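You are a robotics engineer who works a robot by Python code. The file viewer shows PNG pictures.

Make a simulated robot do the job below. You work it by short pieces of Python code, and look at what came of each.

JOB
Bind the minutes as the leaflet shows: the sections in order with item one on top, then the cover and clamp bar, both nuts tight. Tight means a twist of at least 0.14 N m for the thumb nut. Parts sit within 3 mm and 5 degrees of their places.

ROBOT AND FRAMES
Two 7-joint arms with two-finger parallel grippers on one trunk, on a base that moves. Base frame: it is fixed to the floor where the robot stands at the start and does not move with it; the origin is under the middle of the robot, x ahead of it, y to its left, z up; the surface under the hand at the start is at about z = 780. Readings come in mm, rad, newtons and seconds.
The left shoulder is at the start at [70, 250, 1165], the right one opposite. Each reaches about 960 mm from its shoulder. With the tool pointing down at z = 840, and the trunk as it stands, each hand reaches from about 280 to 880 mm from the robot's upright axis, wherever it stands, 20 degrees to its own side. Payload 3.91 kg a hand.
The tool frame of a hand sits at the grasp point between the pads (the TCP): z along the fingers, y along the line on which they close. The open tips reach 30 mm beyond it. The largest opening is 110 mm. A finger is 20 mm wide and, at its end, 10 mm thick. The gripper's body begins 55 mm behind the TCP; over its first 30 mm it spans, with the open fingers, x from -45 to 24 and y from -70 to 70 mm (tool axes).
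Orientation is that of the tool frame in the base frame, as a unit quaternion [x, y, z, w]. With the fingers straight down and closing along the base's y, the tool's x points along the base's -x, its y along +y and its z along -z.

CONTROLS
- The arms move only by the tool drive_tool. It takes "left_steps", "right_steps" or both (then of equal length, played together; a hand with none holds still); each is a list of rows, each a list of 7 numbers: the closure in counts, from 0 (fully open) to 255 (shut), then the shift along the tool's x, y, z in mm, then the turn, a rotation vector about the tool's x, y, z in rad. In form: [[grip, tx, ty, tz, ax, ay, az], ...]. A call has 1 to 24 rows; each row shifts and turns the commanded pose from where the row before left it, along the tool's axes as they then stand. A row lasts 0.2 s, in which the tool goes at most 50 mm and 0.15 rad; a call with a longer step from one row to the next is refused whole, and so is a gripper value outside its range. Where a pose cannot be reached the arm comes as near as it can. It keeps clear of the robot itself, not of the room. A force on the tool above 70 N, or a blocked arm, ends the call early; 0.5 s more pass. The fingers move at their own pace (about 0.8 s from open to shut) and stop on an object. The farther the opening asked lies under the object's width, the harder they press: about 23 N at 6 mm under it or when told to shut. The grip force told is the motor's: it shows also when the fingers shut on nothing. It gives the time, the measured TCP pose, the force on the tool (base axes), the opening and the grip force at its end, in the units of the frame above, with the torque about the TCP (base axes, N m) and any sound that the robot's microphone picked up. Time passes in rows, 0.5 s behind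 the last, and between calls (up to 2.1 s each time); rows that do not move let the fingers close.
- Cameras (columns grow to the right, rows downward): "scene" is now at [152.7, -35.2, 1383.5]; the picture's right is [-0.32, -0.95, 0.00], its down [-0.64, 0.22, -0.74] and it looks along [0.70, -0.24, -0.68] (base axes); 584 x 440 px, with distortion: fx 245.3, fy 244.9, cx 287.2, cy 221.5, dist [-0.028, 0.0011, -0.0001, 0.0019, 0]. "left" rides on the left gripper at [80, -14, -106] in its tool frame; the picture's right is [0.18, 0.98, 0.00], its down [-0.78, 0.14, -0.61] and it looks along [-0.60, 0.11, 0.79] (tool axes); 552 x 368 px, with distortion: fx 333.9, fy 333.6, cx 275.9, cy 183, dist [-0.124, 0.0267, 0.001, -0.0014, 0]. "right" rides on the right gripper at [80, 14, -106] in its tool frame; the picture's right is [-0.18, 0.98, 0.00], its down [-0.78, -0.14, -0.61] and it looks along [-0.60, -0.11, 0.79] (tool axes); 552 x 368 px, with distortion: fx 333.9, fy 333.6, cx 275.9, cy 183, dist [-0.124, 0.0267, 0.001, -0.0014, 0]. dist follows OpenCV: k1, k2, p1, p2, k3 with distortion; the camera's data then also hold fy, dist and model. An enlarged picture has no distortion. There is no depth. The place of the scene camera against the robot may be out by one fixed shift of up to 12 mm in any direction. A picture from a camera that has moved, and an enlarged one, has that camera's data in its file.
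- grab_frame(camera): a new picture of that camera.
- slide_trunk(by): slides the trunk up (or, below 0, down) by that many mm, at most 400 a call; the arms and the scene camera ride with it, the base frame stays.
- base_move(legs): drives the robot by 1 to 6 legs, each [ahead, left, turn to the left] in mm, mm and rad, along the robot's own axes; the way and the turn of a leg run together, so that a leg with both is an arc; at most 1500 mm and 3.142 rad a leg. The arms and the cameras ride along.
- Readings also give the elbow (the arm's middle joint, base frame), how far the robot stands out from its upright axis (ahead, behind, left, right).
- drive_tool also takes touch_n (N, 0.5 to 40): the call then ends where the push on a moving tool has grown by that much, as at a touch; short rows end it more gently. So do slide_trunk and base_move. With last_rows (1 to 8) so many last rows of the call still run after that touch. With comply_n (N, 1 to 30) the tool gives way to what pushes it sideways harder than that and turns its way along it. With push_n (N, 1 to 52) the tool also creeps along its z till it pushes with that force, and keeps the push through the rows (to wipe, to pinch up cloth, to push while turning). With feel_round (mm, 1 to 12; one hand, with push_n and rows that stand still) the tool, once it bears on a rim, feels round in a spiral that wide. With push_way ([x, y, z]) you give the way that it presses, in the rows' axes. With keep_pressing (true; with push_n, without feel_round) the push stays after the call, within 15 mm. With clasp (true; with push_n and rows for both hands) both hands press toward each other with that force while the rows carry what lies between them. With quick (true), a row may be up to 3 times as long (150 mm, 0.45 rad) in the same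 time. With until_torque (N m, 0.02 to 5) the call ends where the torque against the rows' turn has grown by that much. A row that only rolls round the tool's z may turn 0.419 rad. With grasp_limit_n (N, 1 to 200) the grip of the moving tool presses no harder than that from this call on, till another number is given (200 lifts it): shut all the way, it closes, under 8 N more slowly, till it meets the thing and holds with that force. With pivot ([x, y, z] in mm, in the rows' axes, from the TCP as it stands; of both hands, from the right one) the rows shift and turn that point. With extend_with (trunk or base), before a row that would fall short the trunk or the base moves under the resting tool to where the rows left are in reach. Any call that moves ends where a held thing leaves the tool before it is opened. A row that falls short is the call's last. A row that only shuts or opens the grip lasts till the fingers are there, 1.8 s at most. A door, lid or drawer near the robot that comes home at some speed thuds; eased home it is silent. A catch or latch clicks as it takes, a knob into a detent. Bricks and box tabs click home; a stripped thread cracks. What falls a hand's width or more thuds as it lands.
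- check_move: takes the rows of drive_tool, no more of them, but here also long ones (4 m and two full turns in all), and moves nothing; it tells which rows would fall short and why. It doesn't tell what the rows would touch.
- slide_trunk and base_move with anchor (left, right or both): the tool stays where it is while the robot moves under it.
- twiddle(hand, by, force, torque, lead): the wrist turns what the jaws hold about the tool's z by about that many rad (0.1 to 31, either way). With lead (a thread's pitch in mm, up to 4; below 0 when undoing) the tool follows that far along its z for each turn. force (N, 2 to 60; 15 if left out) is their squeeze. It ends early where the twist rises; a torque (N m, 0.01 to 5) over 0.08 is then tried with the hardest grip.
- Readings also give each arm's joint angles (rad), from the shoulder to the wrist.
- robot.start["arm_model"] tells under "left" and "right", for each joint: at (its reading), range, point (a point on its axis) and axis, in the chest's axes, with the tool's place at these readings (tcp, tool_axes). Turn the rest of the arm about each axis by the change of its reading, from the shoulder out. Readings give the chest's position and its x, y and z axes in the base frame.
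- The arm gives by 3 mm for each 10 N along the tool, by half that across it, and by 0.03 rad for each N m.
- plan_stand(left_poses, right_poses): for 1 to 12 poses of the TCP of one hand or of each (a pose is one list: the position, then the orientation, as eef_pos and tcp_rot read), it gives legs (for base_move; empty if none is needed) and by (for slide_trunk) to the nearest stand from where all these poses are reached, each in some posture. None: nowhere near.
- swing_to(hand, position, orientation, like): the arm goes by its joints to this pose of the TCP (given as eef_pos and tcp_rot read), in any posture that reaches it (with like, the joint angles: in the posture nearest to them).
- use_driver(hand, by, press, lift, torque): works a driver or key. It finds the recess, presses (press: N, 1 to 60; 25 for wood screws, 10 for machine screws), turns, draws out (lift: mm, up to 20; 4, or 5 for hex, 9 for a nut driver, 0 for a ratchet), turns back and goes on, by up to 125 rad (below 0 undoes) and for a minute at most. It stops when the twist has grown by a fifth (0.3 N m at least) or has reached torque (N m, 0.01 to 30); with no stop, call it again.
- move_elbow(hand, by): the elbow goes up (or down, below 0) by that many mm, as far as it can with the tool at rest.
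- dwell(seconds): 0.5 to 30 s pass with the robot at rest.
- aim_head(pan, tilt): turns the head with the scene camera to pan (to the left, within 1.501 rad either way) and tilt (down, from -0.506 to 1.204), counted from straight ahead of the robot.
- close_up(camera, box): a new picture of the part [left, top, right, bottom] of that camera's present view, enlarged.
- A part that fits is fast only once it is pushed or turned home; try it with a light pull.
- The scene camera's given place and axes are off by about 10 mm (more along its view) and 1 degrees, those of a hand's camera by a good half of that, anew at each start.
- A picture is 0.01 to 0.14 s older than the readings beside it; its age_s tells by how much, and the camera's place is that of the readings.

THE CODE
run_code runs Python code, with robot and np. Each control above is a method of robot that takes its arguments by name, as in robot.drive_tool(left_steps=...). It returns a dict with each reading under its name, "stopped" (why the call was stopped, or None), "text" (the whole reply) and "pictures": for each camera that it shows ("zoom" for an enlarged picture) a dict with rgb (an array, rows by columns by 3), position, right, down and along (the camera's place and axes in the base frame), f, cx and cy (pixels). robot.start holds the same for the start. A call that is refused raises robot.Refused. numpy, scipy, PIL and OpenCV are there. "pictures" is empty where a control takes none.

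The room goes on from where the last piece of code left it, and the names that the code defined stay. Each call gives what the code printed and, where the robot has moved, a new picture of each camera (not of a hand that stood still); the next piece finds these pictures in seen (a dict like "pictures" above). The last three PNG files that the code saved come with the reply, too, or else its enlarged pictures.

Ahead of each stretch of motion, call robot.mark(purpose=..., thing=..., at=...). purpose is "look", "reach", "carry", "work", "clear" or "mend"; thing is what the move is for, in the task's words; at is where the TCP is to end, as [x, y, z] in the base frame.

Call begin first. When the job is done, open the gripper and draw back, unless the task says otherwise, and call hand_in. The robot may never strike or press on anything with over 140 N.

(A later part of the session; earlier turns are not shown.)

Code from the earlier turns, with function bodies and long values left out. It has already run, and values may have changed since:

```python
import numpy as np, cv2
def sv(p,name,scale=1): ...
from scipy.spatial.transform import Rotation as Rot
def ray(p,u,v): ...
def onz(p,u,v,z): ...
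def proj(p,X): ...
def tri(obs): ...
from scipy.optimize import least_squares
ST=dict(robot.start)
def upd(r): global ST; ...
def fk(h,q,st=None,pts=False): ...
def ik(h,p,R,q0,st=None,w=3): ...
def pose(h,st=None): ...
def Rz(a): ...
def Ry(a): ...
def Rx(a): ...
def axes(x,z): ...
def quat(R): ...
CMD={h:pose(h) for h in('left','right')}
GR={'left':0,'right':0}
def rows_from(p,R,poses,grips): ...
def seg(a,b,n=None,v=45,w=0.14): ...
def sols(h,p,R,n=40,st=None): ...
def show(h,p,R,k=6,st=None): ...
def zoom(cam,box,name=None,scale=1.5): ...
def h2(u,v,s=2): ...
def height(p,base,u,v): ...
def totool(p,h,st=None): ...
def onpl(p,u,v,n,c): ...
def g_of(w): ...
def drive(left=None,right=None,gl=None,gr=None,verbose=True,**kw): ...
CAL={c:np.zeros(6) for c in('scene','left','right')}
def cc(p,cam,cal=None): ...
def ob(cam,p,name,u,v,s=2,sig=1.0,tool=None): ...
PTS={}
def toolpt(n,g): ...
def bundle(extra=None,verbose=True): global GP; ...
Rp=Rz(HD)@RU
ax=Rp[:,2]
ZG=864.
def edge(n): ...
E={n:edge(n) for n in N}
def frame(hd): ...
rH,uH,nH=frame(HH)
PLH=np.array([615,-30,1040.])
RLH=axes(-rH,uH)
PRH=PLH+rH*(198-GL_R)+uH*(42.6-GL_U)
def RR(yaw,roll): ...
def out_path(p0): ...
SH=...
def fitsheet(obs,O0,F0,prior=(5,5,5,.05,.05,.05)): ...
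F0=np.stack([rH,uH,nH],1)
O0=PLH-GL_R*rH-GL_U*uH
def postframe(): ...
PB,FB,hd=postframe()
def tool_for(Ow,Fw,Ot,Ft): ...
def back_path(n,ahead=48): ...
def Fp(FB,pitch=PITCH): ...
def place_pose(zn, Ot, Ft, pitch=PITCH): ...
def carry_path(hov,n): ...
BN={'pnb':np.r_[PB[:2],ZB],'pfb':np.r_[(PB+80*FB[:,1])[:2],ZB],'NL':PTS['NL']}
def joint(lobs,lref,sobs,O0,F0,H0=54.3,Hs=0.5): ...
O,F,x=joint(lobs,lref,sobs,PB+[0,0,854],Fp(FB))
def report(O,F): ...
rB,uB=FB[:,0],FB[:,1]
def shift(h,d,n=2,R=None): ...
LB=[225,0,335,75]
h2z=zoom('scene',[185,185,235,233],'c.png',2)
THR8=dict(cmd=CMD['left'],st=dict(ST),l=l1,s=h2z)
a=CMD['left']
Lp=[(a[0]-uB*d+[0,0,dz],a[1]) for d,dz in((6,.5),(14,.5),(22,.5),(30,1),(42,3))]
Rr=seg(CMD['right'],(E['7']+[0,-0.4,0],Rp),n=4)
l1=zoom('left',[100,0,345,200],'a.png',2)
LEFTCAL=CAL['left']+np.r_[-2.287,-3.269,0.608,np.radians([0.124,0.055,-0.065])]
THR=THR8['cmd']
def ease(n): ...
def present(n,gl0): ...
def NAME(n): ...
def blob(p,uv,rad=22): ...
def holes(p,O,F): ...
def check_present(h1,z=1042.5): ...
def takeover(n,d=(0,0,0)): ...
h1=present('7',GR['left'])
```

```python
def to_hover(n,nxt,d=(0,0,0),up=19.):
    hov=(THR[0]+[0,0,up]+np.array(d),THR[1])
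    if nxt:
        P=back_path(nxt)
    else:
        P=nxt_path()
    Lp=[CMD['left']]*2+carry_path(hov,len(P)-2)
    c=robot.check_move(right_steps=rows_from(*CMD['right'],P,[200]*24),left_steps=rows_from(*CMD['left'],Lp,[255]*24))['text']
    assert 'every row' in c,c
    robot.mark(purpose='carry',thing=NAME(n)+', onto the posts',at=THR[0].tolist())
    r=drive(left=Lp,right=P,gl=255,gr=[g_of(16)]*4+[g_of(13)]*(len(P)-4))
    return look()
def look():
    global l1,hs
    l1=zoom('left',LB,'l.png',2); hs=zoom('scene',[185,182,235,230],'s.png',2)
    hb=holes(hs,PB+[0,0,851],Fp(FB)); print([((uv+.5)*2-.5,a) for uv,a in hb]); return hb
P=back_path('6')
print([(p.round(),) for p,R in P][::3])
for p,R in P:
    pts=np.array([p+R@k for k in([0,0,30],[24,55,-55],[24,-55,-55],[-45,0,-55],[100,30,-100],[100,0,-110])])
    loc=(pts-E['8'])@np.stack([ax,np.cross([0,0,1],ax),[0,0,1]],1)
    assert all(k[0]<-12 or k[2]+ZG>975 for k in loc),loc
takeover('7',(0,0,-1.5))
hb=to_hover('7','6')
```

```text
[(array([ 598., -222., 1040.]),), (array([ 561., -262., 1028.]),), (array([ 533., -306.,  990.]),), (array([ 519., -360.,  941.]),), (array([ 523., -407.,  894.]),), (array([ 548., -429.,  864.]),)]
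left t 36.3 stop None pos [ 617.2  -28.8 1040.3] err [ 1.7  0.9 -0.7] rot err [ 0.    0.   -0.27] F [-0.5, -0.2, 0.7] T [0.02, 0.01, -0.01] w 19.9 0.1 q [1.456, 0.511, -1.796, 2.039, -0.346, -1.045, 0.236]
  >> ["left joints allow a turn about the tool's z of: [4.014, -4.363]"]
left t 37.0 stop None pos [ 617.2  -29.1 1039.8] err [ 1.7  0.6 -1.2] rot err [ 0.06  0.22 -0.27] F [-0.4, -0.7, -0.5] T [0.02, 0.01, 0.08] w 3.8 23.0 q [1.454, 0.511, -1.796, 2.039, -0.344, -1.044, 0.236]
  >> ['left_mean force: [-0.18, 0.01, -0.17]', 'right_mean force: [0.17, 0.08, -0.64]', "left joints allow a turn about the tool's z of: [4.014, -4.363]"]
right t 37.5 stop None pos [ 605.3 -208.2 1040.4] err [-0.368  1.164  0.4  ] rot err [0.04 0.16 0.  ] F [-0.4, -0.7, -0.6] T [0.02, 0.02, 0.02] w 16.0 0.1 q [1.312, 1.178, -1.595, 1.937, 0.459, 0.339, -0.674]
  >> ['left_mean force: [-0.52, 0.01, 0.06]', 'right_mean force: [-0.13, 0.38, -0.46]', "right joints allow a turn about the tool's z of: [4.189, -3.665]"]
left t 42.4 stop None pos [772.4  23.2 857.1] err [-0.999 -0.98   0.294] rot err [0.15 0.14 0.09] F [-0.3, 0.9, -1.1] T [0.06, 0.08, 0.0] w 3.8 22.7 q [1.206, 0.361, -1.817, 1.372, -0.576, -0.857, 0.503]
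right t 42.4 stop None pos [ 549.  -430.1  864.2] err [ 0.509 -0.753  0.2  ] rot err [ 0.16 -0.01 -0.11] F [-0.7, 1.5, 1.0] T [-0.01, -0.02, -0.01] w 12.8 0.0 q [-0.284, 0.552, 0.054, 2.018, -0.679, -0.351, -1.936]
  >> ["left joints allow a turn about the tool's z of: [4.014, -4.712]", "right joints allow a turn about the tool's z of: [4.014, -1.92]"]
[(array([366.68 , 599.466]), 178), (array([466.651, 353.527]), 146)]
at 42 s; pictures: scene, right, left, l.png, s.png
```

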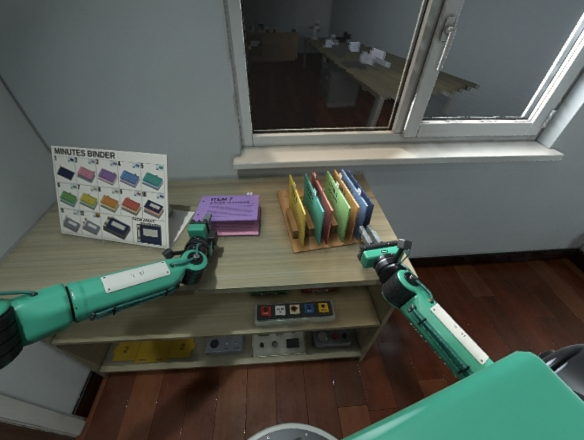

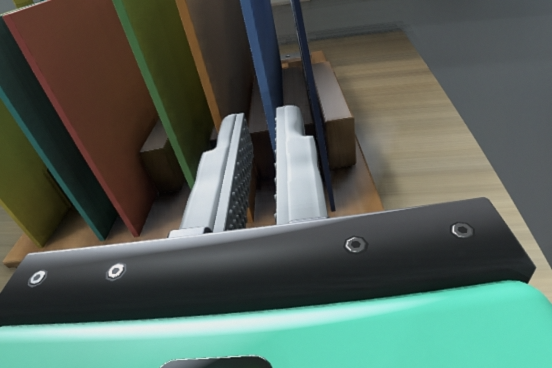

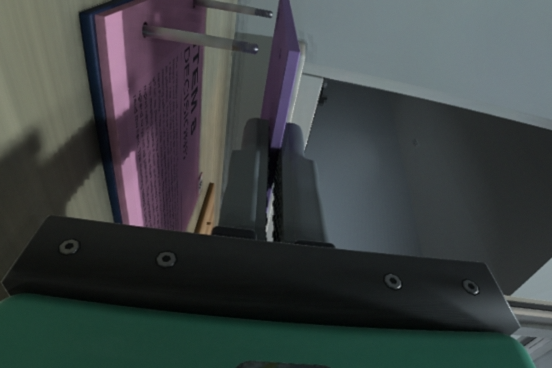

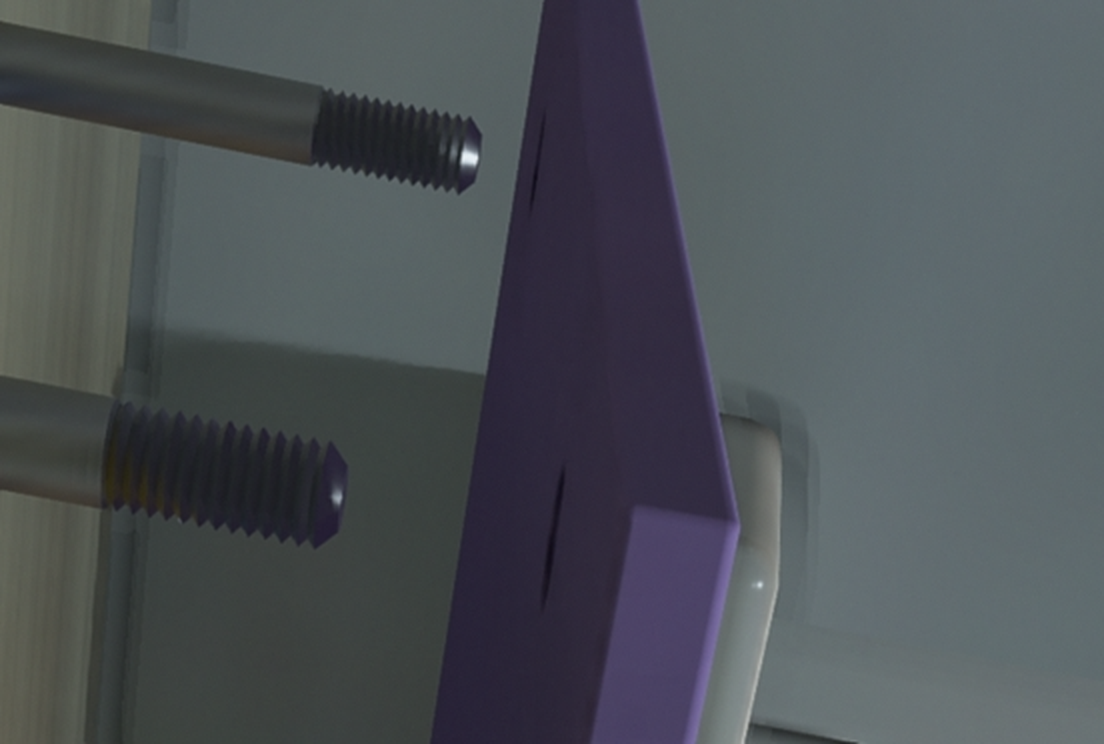

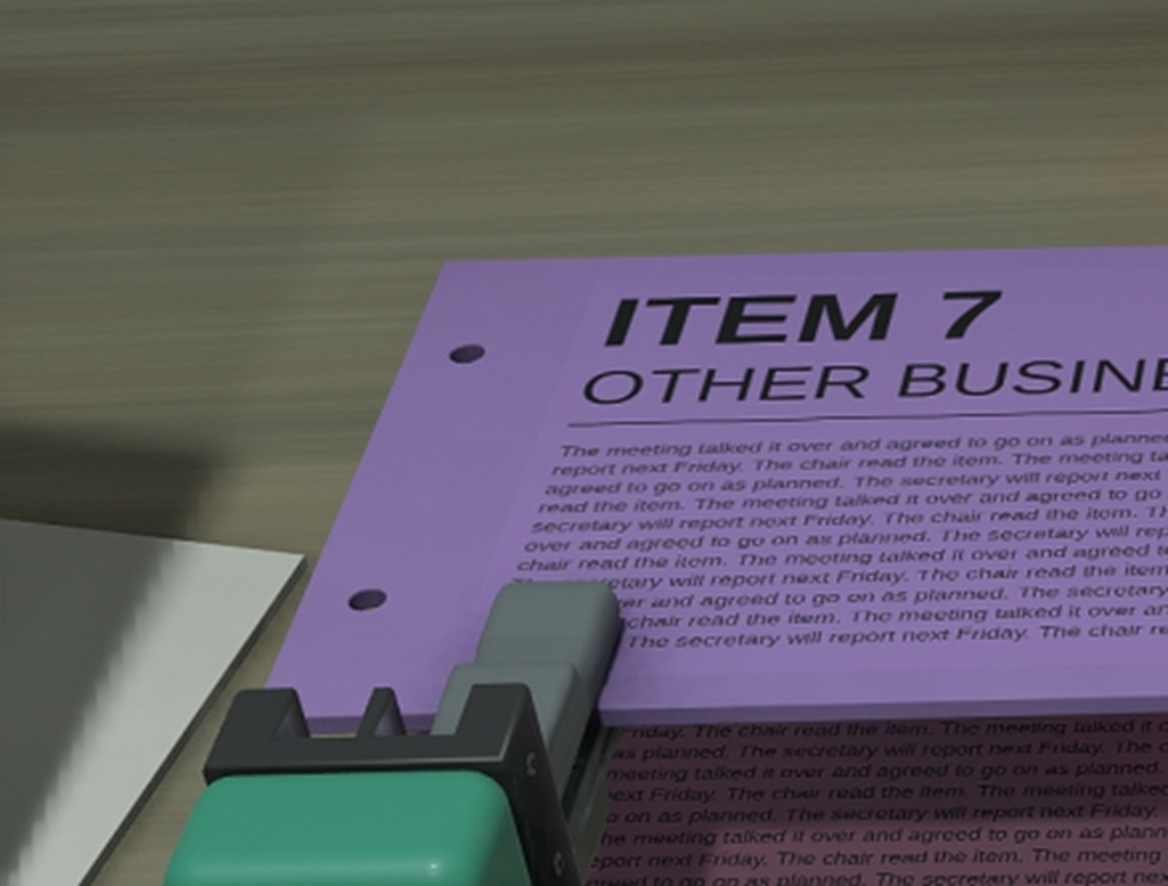

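```python
def joint2(L,hb,leaf,th=4.,extra=()):
    # L: dict of 2x pixel picks in l1 ; hb: scene holes (1x) ; leaf: 2x pick of the leaflet's foot corner
    q=cc(hs,'scene'); dl=np.array(h2(*leaf))-proj(q,PTS['leaf'])-LEAF0
    Fq=Fp(FB);Oq=PB+[0,0,851];H=54.55
    S={k:np.array([v[0],v[1],v[2]*th/4]) for k,v in SH.items()}
    W=dict(BN);W['pnt']=BN['pnb']+[0,0,H];W['pft']=BN['pfb']+[0,0,H];W['pns']=BN['pnb']+[0,0,H-TS];W['pfs']=BN['pfb']+[0,0,H-TS]
    def f(x):
        F=Fq@Rot.from_rotvec(x[3:6]).as_matrix();O=Oq+Fq@x[:3];r=[]
        ql=cc(l1,'left',{'left':LEFTCAL+x[6:12]})
        for n,uv in L.items():
            X=W[n] if n[0]=='p' else O+F@S[n]
            d=(X-ql['position'])@ql['along']; r+=list((proj(ql,X)-h2(*uv))*d/ql['f']/(0.15 if n=='hfb' else 0.1))
        for n,(uv,a) in zip(('hn','hf'),hb):
            X=O+F@S[n]; d=(X-q['position'])@q['along']; r+=list((proj(q,X)+dl-uv)*d/q['f']/0.2)
        return np.r_[r,x/np.array([5,5,5,.02,.01,.05,1.5,1.5,1.5,.004,.004,.004])]
    s=least_squares(f,np.zeros(12),x_scale='jac'); x=s.x
    F=Fq@Rot.from_rotvec(x[3:6]).as_matrix();O=Oq+Fq@x[:3]
    print('leaf shift',dl,'res',s.fun[:-12].round(1)); report(O,F); return O,F
LEAF0=np.array(h2(301,545))-proj(cc(THR8['s'],'scene'),PTS['leaf'])*0
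LEAF0=np.array(h2(301,489))-proj(cc(THR8['s'],'scene'),PTS['leaf']); print(LEAF0)
TS=10.5+x[13]; print(TS)
O,F=joint2({'pnt':(343,498),'pft':(479,157),'pns':(105,452),'pfs':(317,125),'hnb':(554,538),'hfb':(538,162),'NL':(741,524),'NLb':(633,505)},hb,(304,555))
```

```text
[ 0.544 -0.556]
11.154890408981839
leaf shift [0.042 0.565] res [-0.2 -0.2 -0.2  0.8  0.9 -0.5 -0.6 -0.   0.5  1.   0.3 -0.9  0.1 -0.  -0.7 -0.5 -0.6 -0.5  1.   0.6]
near hole off (r,u,z) [ -0.402  -1.348 851.097]  far [ -0.937  -1.58  845.028] rot [-4.353  0.466  0.366]
at 42 s; pictures: none, as the robot has not moved
```

```python
def thread(O,F,zn=832.3,k=1.0):
    a=CMD['left']; m=O+40*F[:,1]; mid=PB+40*uB
    yaw=np.degrees(np.arctan2(F[1,1],F[0,1])-np.arctan2(uB[1],uB[0])); Ry_=Rz(-yaw)
    d=(mid-m)*[1,1,0]*k
    p1=m+Ry_@(a[0]-m)+d; D=O[2]-zn; print('shift',FB.T@d,'yaw',-yaw,'down',D)
    P=[(p1+[0,0,-dz],Ry_@a[1]) for dz in(1,2.5,D*0.35,D*0.57,D*0.79,D)]
    r=drive(left=P,touch_n=5)
    global lt,st_
    lt=zoom('left',[215,0,345,90],'l.png',1.5); st_=zoom('scene',[185,185,235,233],'s.png',1.5)
    return r
r=thread(O,F)
```

```text
shift [0.67  1.464 0.   ] yaw -0.3842089085554624 down 18.797096983526558
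left t 44.0 stop None pos [774.9  23.  836.5] err [ 0.398 -0.7   -1.509] rot err [ 0.24 -0.28 -0.05] F [0.4, 0.2, -0.6] T [0.11, 0.08, 0.04] w 3.8 23.5 q [1.171, 0.346, -1.812, 1.319, -0.637, -0.836, 0.546]
  >> ["left joints allow a turn about the tool's z of: [4.014, -4.712]"]
at 44 s; pictures: scene, right, left, l.png, s.png
```

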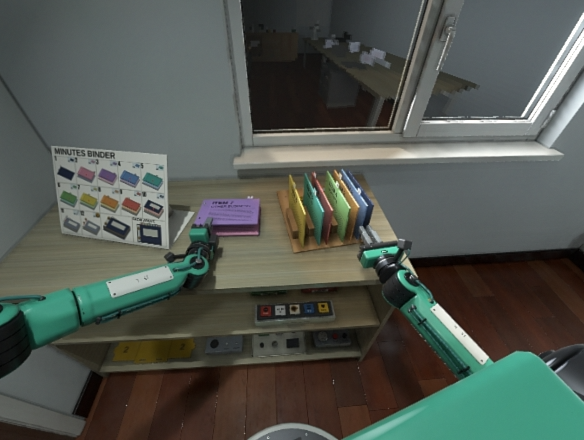

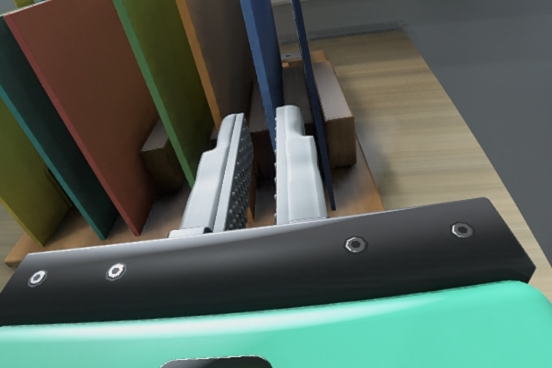

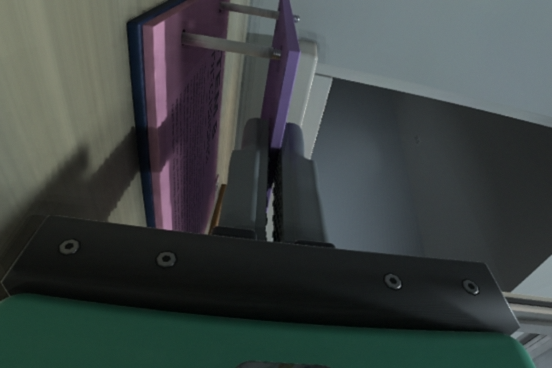

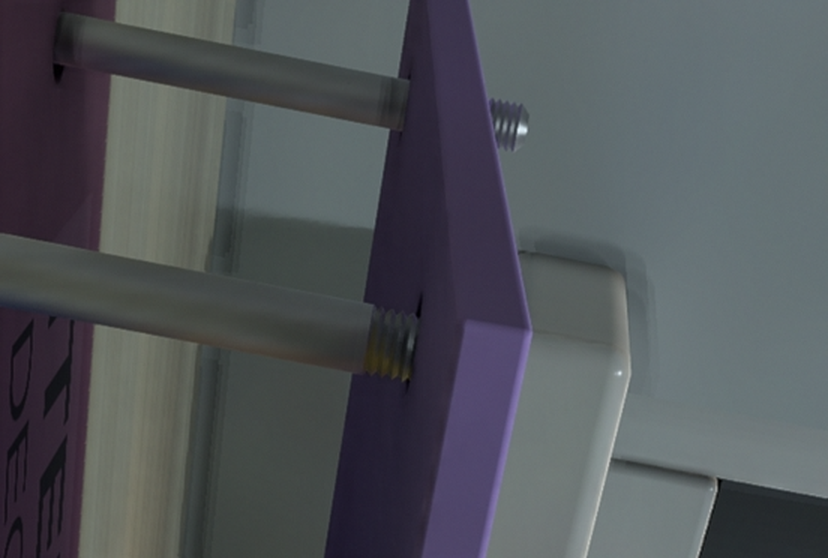

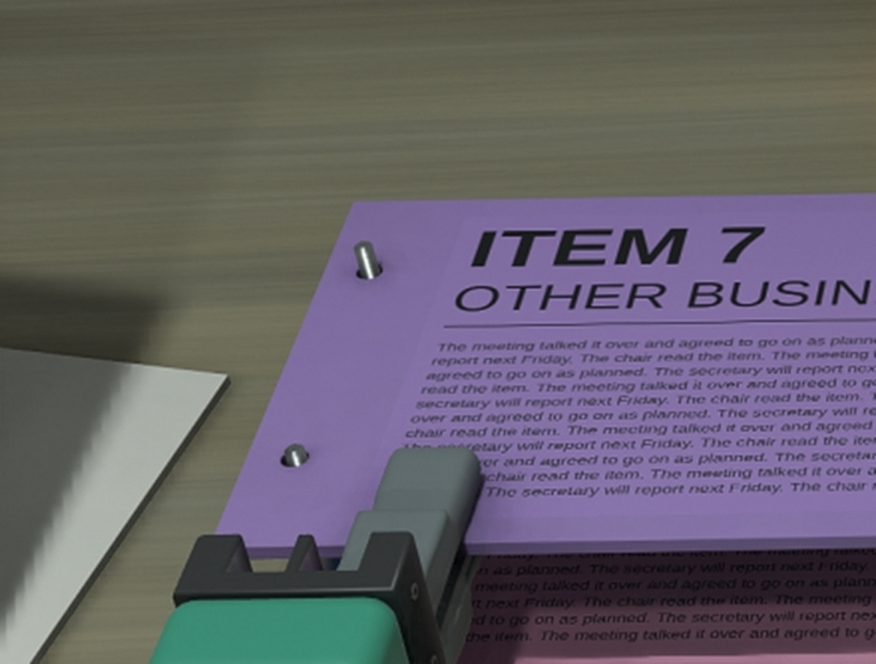

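```python
PRH0=PRH.copy(); THRS=[THR8['cmd']]
def release(n,k,nxt,ins=0.,dy=-0.4,dz0=0.):
    global PRH
    THRS.append(CMD['left'])
    w=max(68-8*k,9)
    a=CMD['left']; a=(a[0]+[0,0,-dz0],a[1])
    robot.mark(purpose='clear',thing=NAME(n),at=(a[0]-uB*42).tolist())
    ws=[x for x in(10,20,32,46) if x<w-4]+[w]
    Lp=[a]*len(ws)+[(a[0]-uB*d+[0,0,dz],a[1]) for d,dz in((4,0),(12,.3),(21,.5),(30,1),(42,3))]
    gl=[g_of(x) for x in ws]+[g_of(w)]*5
    if nxt:
        Rr=[CMD['right']]*(len(ws)+1)+seg(CMD['right'],(E[nxt]+[0,dy,0]-ax*ins,Rp),n=4)
        r=drive(left=Lp,right=Rr,gl=gl); assert r['stopped'] is None
        robot.mark(purpose='reach',thing=NAME(nxt),at=E[nxt].tolist())
        r=drive(right=[CMD['right']],gr=255); assert r['right_grip_width']>1.5
        PRH=PRH0+rH*ins
    else:
        r=drive(left=Lp,gl=gl)
    zoom('left',[100,0,345,200],'l.png',1.3)
release('7',1,'6',ins=5,dy=0.3,dz0=0.8)
h1=present('6',GR['left']); o=check_present(h1)
```

```text
left t 46.8 stop None pos [735.9  35.9 839.5] err [ 1.452 -0.437 -0.709] rot err [ 0.08  0.2  -0.04] F [-0.2, -0.9, -0.4] T [-0.03, 0.0, 0.03] w 59.4 0.0 q [1.166, 0.422, -1.826, 1.482, -0.625, -0.918, 0.501]
right t 46.8 stop None pos [ 592.5 -434.4  864.5] err [1.427 0.631 0.5  ] rot err [ 0.24 -0.02 -0.19] F [-0.3, 1.0, -0.3] T [0.0, -0.01, 0.0] w 12.8 0.0 q [-0.155, 0.579, -0.01, 1.918, -0.651, -0.36, -1.934]
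  >> ["left joints allow a turn about the tool's z of: [4.014, -4.712]", "right joints allow a turn about the tool's z of: [4.014, -1.92]"]
right t 47.4 stop None pos [ 591.5 -435.4  863.6] err [ 0.427 -0.369 -0.4  ] rot err [ 0.17  0.07 -0.27] F [-1.2, -3.6, -0.3] T [-0.14, -0.12, -0.12] w 4.3 23.1 q [-0.157, 0.579, -0.01, 1.92, -0.653, -0.367, -1.936]
  >> ['left_mean force: [-0.16, 0.0, -0.24]', 'right_mean force: [-0.09, -2.04, 0.68]', "right joints allow a turn about the tool's z of: [4.014, -1.92]"]
left t 52.4 stop None pos [ 570.6   -0.8 1043. ] err [2.731 1.4   0.5  ] rot err [ 0.15 -0.1  -0.09] F [0.4, 0.2, 0.5] T [0.01, 0.02, 0.02] w 19.4 0.0 q [1.414, 0.6, -1.791, 2.201, -0.375, -1.122, 0.185]
right t 52.4 stop None pos [ 601.9 -213.  1038.8] err [-1.268  0.694 -1.2  ] rot err [-0.09  0.28 -0.08] F [0.7, 0.0, -0.6] T [-0.12, 0.04, 0.0] w 4.2 23.5 q [1.328, 1.19, -1.623, 1.937, 0.48, 0.351, -0.702]
  >> ["left joints allow a turn about the tool's z of: [4.014, -4.712]", "right joints allow a turn about the tool's z of: [4.189, -3.665]"]
holes r,u,area [[ 2.33  -2.618 79.   ]
 [ 2.477 76.615 65.   ]]
at 52 s; pictures: scene, right, left, l.png, h.png
```

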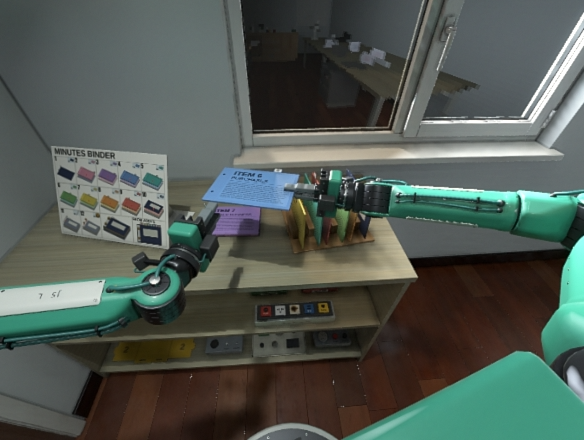

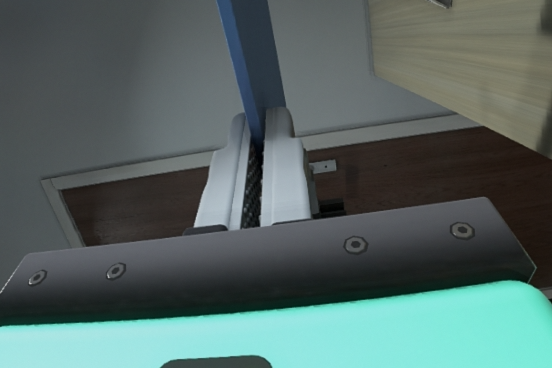

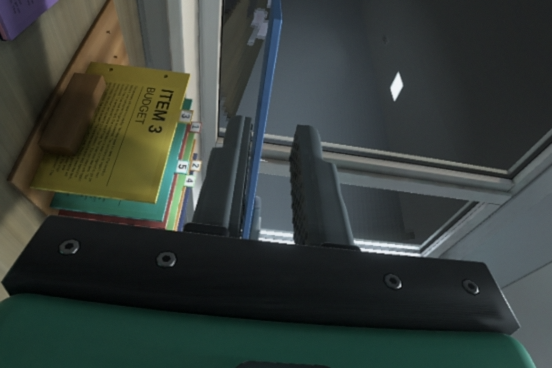

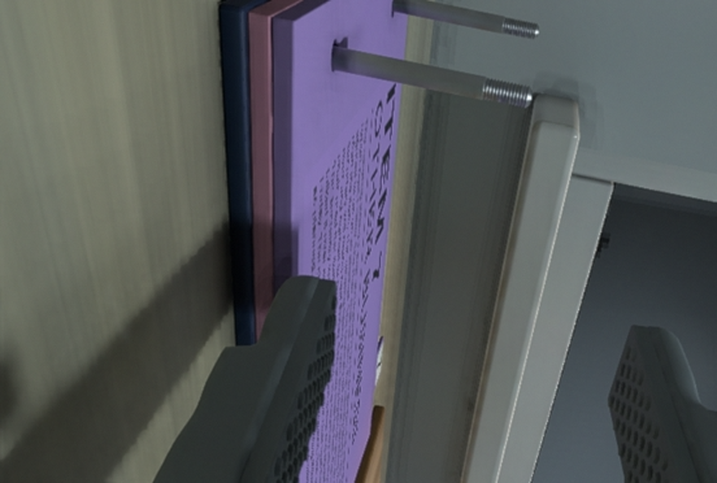

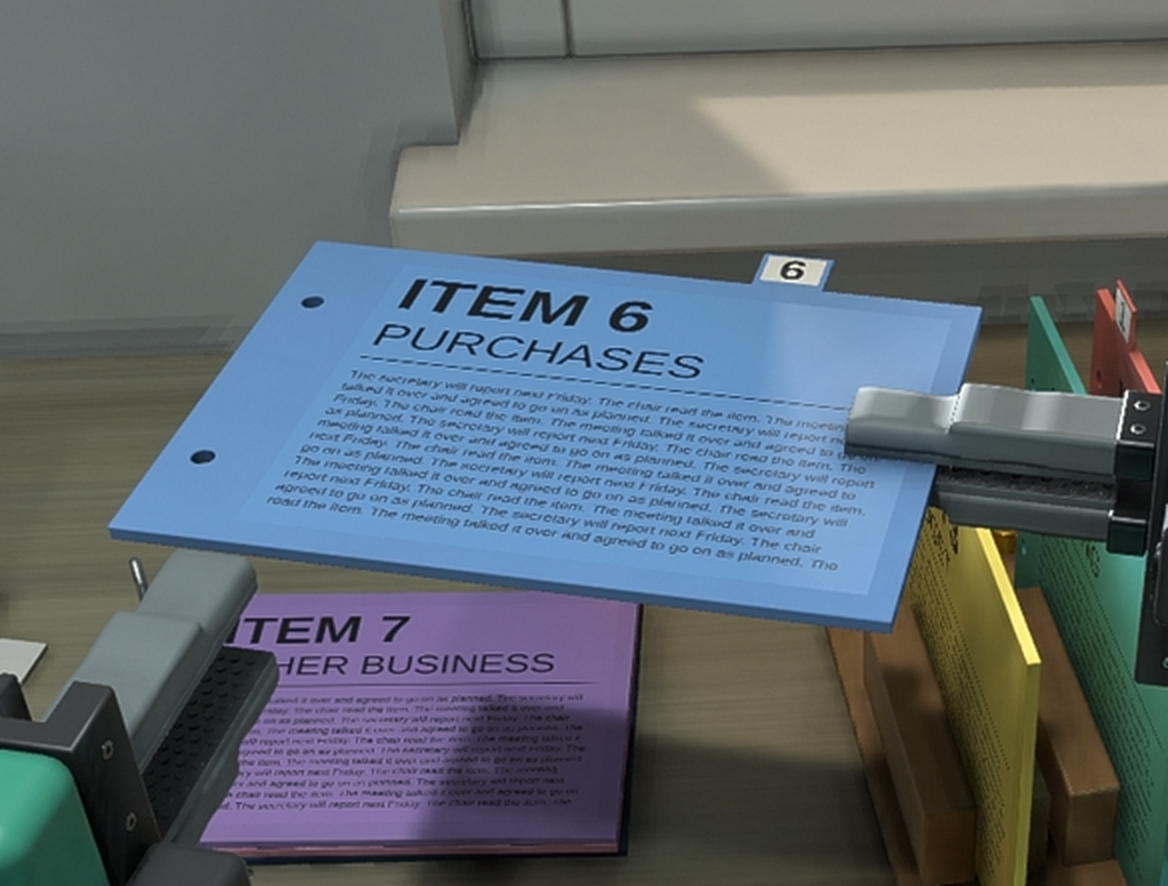

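```python
takeover('6',np.array([0,0,-3.5])+rH*1.0-uH*0.3)
THR=(0.5*(THRS[0][0]+THRS[1][0]),THRS[0][1])
hb=to_hover('6','5')
```

```text
left t 53.5 stop None pos [ 615.4  -28.7 1037.6] err [ 0.66   1.716 -1.4  ] rot err [ 0.15 -0.1   0.05] F [-0.4, 0.9, -0.5] T [0.04, -0.01, 0.03] w 19.4 0.0 q [1.419, 0.513, -1.77, 2.039, -0.356, -1.047, 0.208]
  >> ["left joints allow a turn about the tool's z of: [4.014, -4.189]"]
left t 54.0 stop None pos [ 615.8  -28.7 1037.9] err [ 1.06   1.716 -1.1  ] rot err [ 0.    0.   -0.13] F [0.2, -0.6, 0.1] T [-0.11, 0.07, 0.01] w 3.7 23.5 q [1.419, 0.515, -1.77, 2.039, -0.356, -1.045, 0.209]
  >> ['left_mean force: [-0.27, 0.07, 0.22]', 'right_mean force: [0.04, -0.04, -1.49]', "left joints allow a turn about the tool's z of: [4.014, -4.189]"]
right t 55.1 stop None pos [ 602.8 -213.4 1039.4] err [-0.368  0.294 -0.6  ] rot err [-0.19  0.22 -0.18] F [-0.1, 0.3, 0.3] T [-0.01, -0.03, 0.02] w 16.0 0.0 q [1.33, 1.192, -1.623, 1.941, 0.48, 0.349, -0.698]
  >> ['left_mean force: [-0.06, -0.12, 0.06]', 'right_mean force: [0.1, 0.2, -0.54]', "right joints allow a turn about the tool's z of: [4.189, -3.665]"]
left t 60.5 stop None pos [774.5  24.2 855.5] err [ 0.55   0.26  -1.408] rot err [ 0.07  0.09 -0.09] F [0.0, -0.8, 0.6] T [0.06, 0.06, -0.03] w 3.7 23.1 q [1.183, 0.365, -1.78, 1.363, -0.593, -0.836, 0.485]
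right t 60.5 stop None pos [ 569.2 -294.6  864.3] err [1.655 1.207 0.3  ] rot err [0.33 0.06 0.22] F [-0.1, -0.1, 0.9] T [-0.01, -0.01, -0.02] w 13.0 0.1 q [-0.155, 0.34, -0.19, 2.059, -0.805, -0.522, -2.082]
  >> ["left joints allow a turn about the tool's z of: [4.014, -4.712]", "right joints allow a turn about the tool's z of: [2.443, -1.571]"]
[(array([373.614, 591.943]), 176), (array([477.983, 346.99 ]), 143)]
at 61 s; pictures: scene, right, left, l.png, s.png
```

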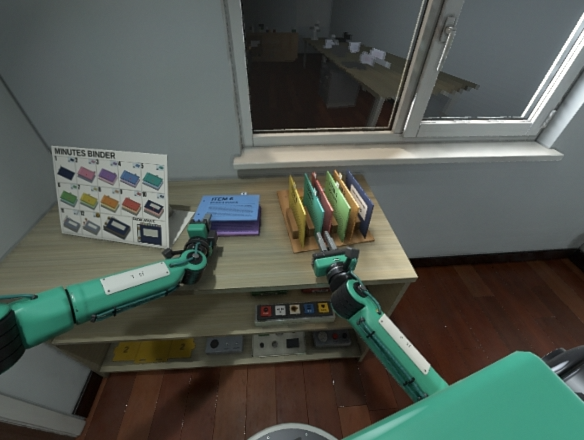

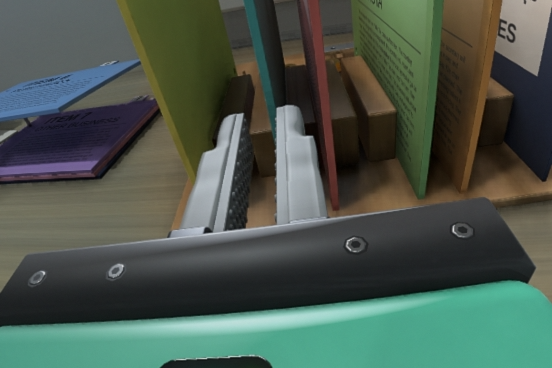

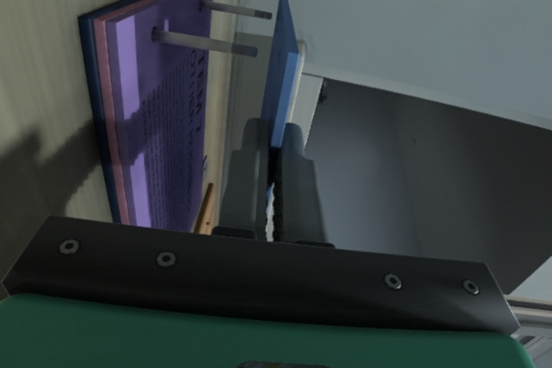

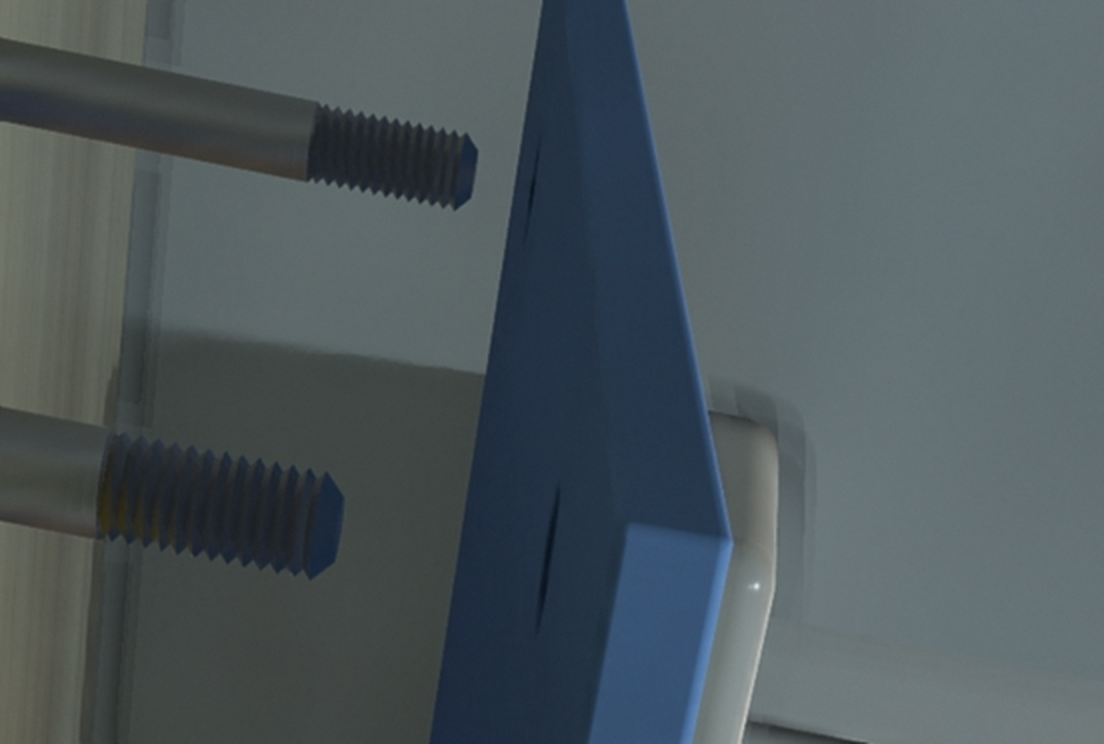

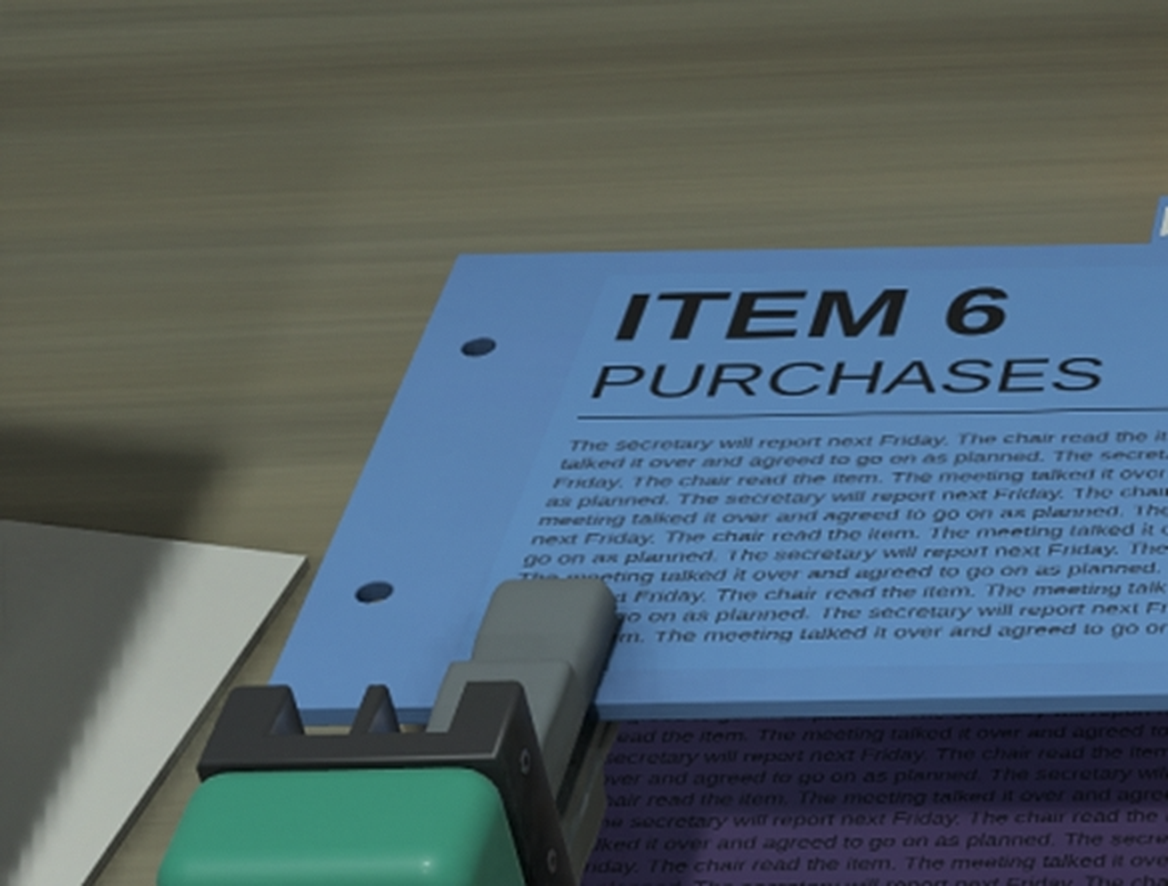

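```python
O,F=joint2({'pnt':(339,529),'pft':(474,173),'pns':(101,483),'pfs':(311,141),'hnb':(548,560),'hfb':(533,190),'NL':(734,542),'NLb':(627,523)},hb,(305,556))
r=thread(O,F,zn=831.8)
```

```text
leaf shift [-0.68   0.859] res [-0.  -0.2 -0.   0.7  0.4 -0.5 -0.3 -0.1  0.8  0.6 -0.1 -0.5  0.   0.1 -0.7 -0.3 -0.5 -0.3  0.6  0.3]
near hole off (r,u,z) [ -0.051   1.23  850.864]  far [  0.364   1.013 844.982] rot [-4.215  0.485 -0.315]
shift [-0.156 -1.122  0.   ] yaw 0.2973351670819356 down 19.06384224446981
left t 62.3 stop None pos [773.8  24.2 836.7] err [ 0.806  0.245 -1.144] rot err [ 0.22  0.18 -0.03] F [2.6, -1.1, 0.2] T [0.08, 0.03, -0.11] w 3.7 23.1 q [1.161, 0.351, -1.791, 1.33, -0.623, -0.84, 0.517]
  >> ["left joints allow a turn about the tool's z of: [4.014, -4.712]"]
at 62 s; pictures: scene, left, l.png, s.png
```

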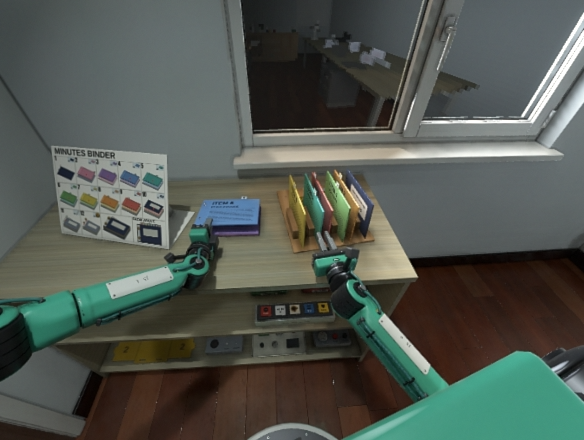

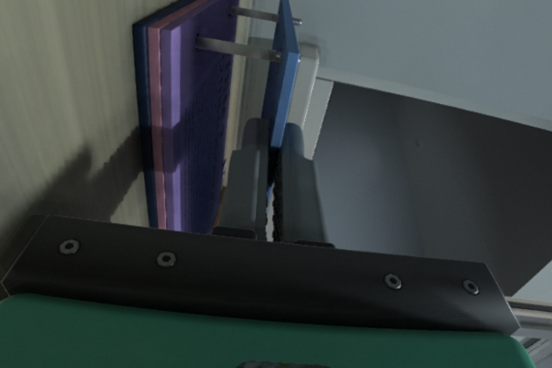

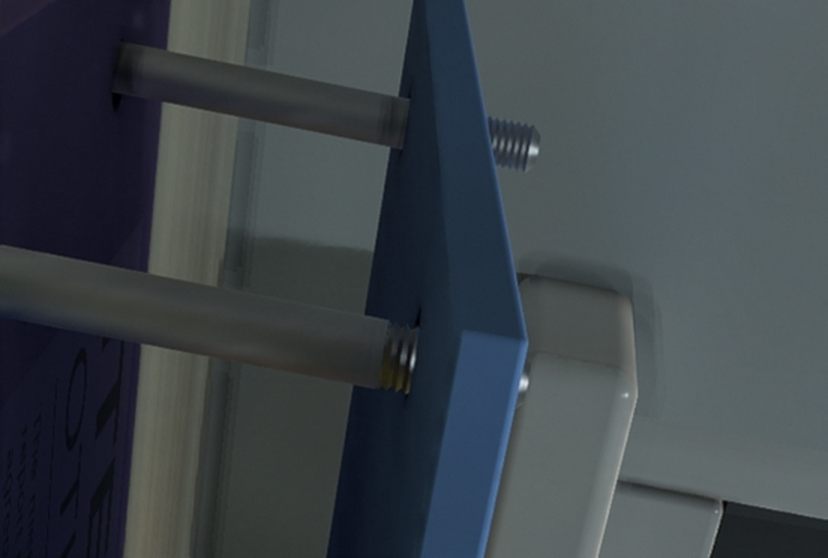

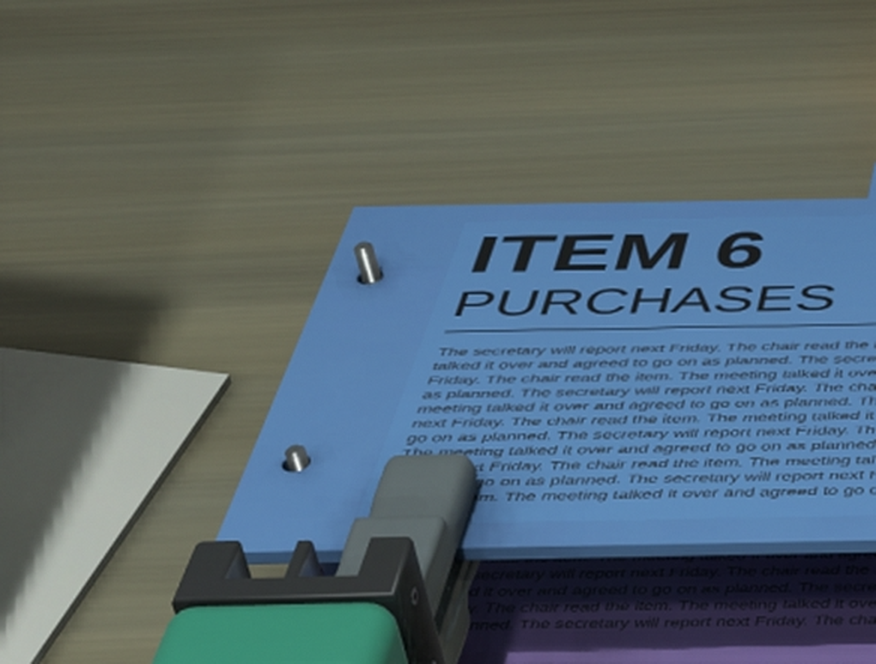

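```python
release('6',2,'5',ins=0,dy=-0.8)
h1=present('5',GR['left']); o=check_present(h1)
```

```text
left t 66.2 stop None pos [732.3  38.3 840.6] err [-0.641  1.708 -0.244] rot err [-0.16  0.01 -0.13] F [-0.3, 0.2, 0.2] T [-0.01, 0.01, -0.01] w 51.6 0.1 q [1.148, 0.428, -1.805, 1.491, -0.627, -0.925, 0.482]
right t 66.2 stop None pos [ 614.3 -301.1  863.5] err [-0.778  2.187 -0.5  ] rot err [ 0.25  0.06 -0.35] F [-0.7, 0.0, 1.2] T [-0.01, -0.03, -0.06] w 13.0 0.1 q [-0.033, 0.353, -0.209, 1.951, -0.763, -0.527, -2.086]
  >> ["left joints allow a turn about the tool's z of: [4.014, -4.712]", "right joints allow a turn about the tool's z of: [2.443, -1.571]"]
right t 66.8 stop None pos [ 614.6 -301.6  863.8] err [-0.478  1.687 -0.2  ] rot err [ 0.25  0.14 -0.19] F [-1.2, -1.7, 0.9] T [-0.08, 0.03, -0.02] w 4.2 23.1 q [-0.031, 0.354, -0.211, 1.951, -0.761, -0.531, -2.087]
  >> ['left_mean force: [-0.49, -0.14, 0.13]', 'right_mean force: [-0.09, -0.41, 0.24]', "right joints allow a turn about the tool's z of: [2.443, -1.571]"]
left t 71.7 stop None pos [ 567.1   -2.9 1043.3] err [-0.769 -0.7    0.8  ] rot err [0.32 0.09 0.02] F [-0.3, 0.2, -0.8] T [0.03, -0.01, 0.03] w 19.4 0.0 q [1.395, 0.599, -1.768, 2.203, -0.367, -1.122, 0.161]
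right t 71.7 stop None pos [ 606.  -210.4 1040.2] err [ 0.332 -1.036  0.2  ] rot err [ 0.06 -0.1   0.1 ] F [0.0, -0.4, -0.9] T [-0.11, 0.04, 0.0] w 4.1 22.9 q [0.478, 0.922, -0.49, 1.93, 2.135, -0.511, -2.594]
  >> ["left joints allow a turn about the tool's z of: [4.014, -4.538]", "right joints allow a turn about the tool's z of: [6.109, -0.524]"]
holes r,u,area [[-0.187 -1.839 82.   ]
 [-0.093 77.802 63.   ]]
at 72 s; pictures: scene, right, left, l.png, h.png
```

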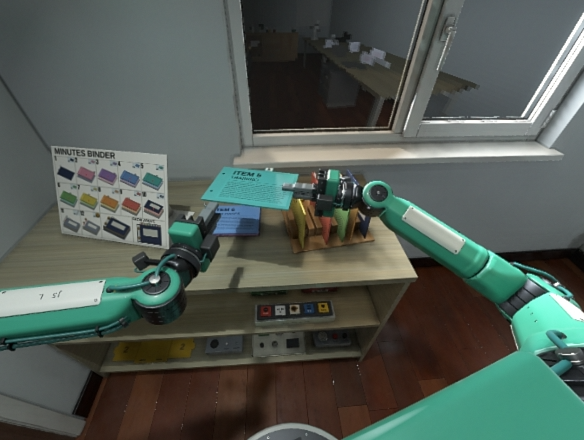

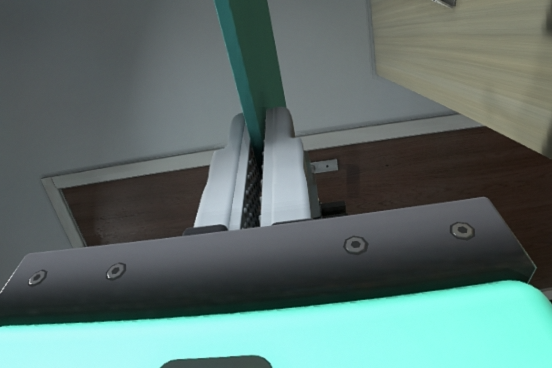

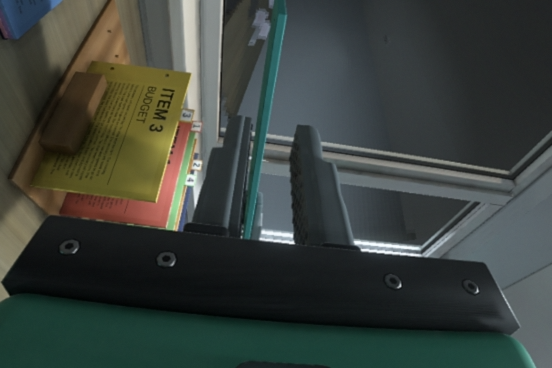

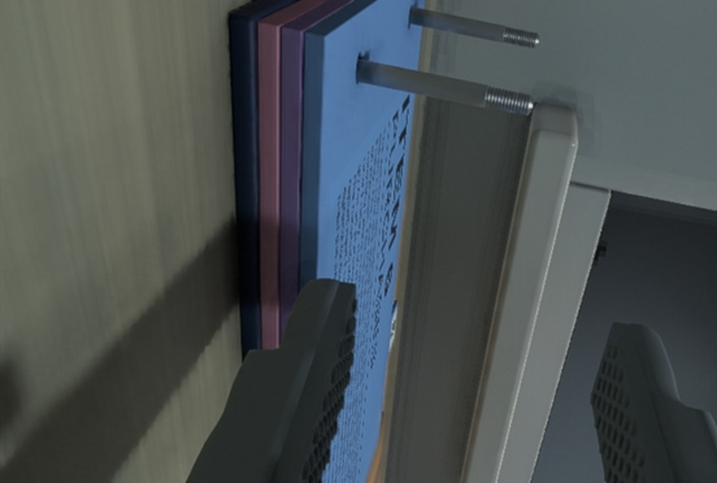

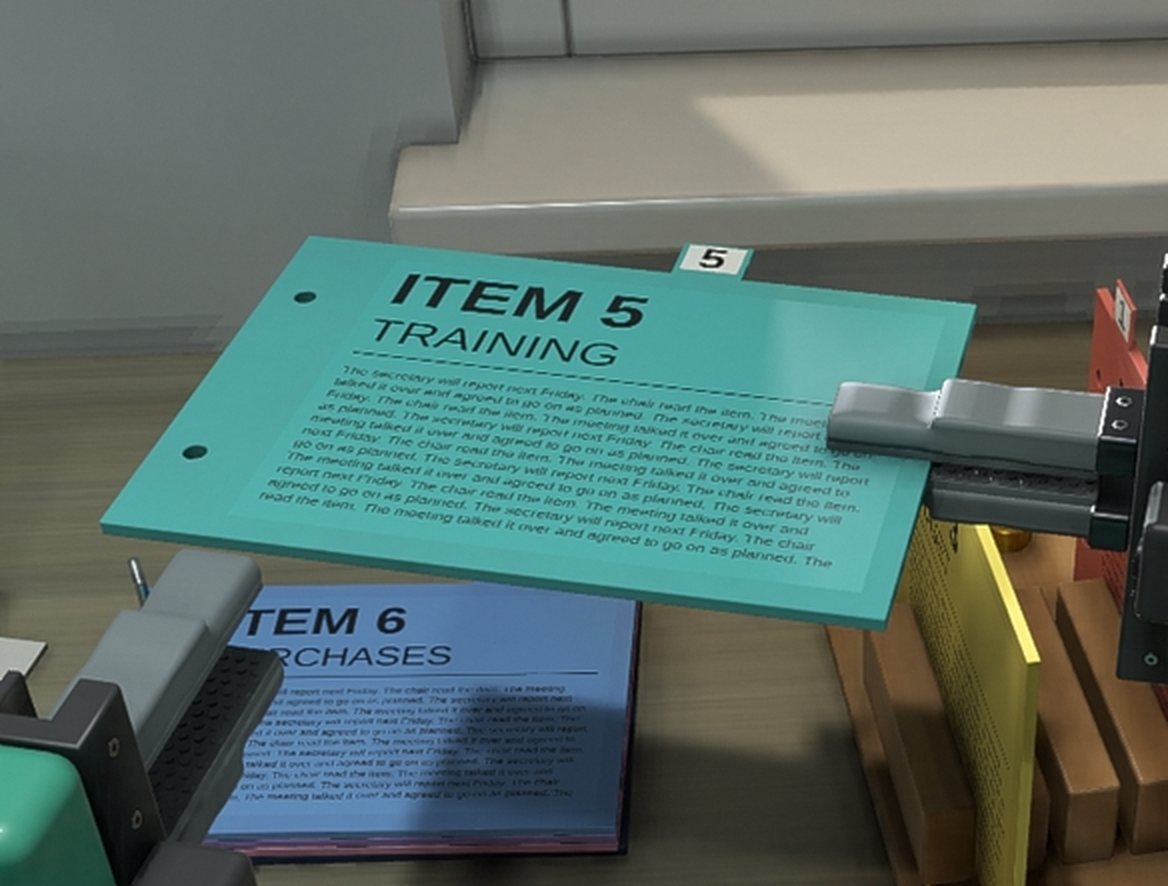

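```python
takeover('5',np.array([0,0,-2.])-uH*1.5)
THR=(np.mean([t[0] for t in THRS],0)+uB*0.2,THRS[0][1])
hb=to_hover('5','4')
```

```text
left t 73.2 stop None pos [ 614.8  -29.7 1039. ] err [ 0.599 -0.75  -1.5  ] rot err [0.32 0.09 0.02] F [-0.3, 0.3, 0.0] T [0.0, 0.0, 0.0] w 19.4 0.0 q [1.405, 0.518, -1.744, 2.042, -0.34, -1.04, 0.18]
  >> ["left joints allow a turn about the tool's z of: [4.014, -4.189]"]
left t 73.8 stop None pos [ 614.5  -29.6 1038.6] err [ 0.299 -0.65  -1.9  ] rot err [0.18 0.01 0.02] F [-0.2, -0.7, 0.2] T [-0.04, 0.0, -0.06] w 4.0 23.5 q [1.398, 0.518, -1.742, 2.04, -0.349, -1.042, 0.183]
  >> ['left_mean force: [0.06, -0.29, 0.35]', 'right_mean force: [0.31, 0.43, -1.04]', "left joints allow a turn about the tool's z of: [4.014, -4.189]"]
right t 74.5 stop None pos [ 606.3 -210.2 1040. ] err [ 0.632 -0.836  0.   ] rot err [0.   0.   0.16] F [-0.2, 0.4, -0.5] T [0.0, -0.01, -0.02] w 16.2 0.2 q [0.482, 0.923, -0.492, 1.932, 2.133, -0.511, -2.588]
  >> ['left_mean force: [0.74, -0.9, 0.12]', 'right_mean force: [-0.11, 0.54, -0.7]', "right joints allow a turn about the tool's z of: [6.109, -0.524]"]
left t 78.3 stop None pos [772.8  24.1 856.3] err [-1.022  0.215 -0.586] rot err [ 0.43  0.15 -0.1 ] F [0.8, 0.3, 0.7] T [0.06, 0.05, -0.02] w 4.0 22.9 q [1.173, 0.37, -1.765, 1.368, -0.597, -0.833, 0.468]
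right t 78.3 stop None pos [ 555.1 -375.5  863.7] err [-1.087  0.43  -0.3  ] rot err [0.33 0.06 0.22] F [-0.1, 0.6, 0.0] T [-0.01, -0.01, 0.03] w 13.0 0.2 q [-0.229, 0.258, 0.101, 2.051, -0.305, -0.307, -2.571]
  >> ["left joints allow a turn about the tool's z of: [4.014, -4.712]", "right joints allow a turn about the tool's z of: [2.443, -1.745]"]
[(array([361.674, 598.291]), 172), (array([466.976, 352.69 ]), 147)]
at 78 s; pictures: scene, right, left, l.png, s.png
```

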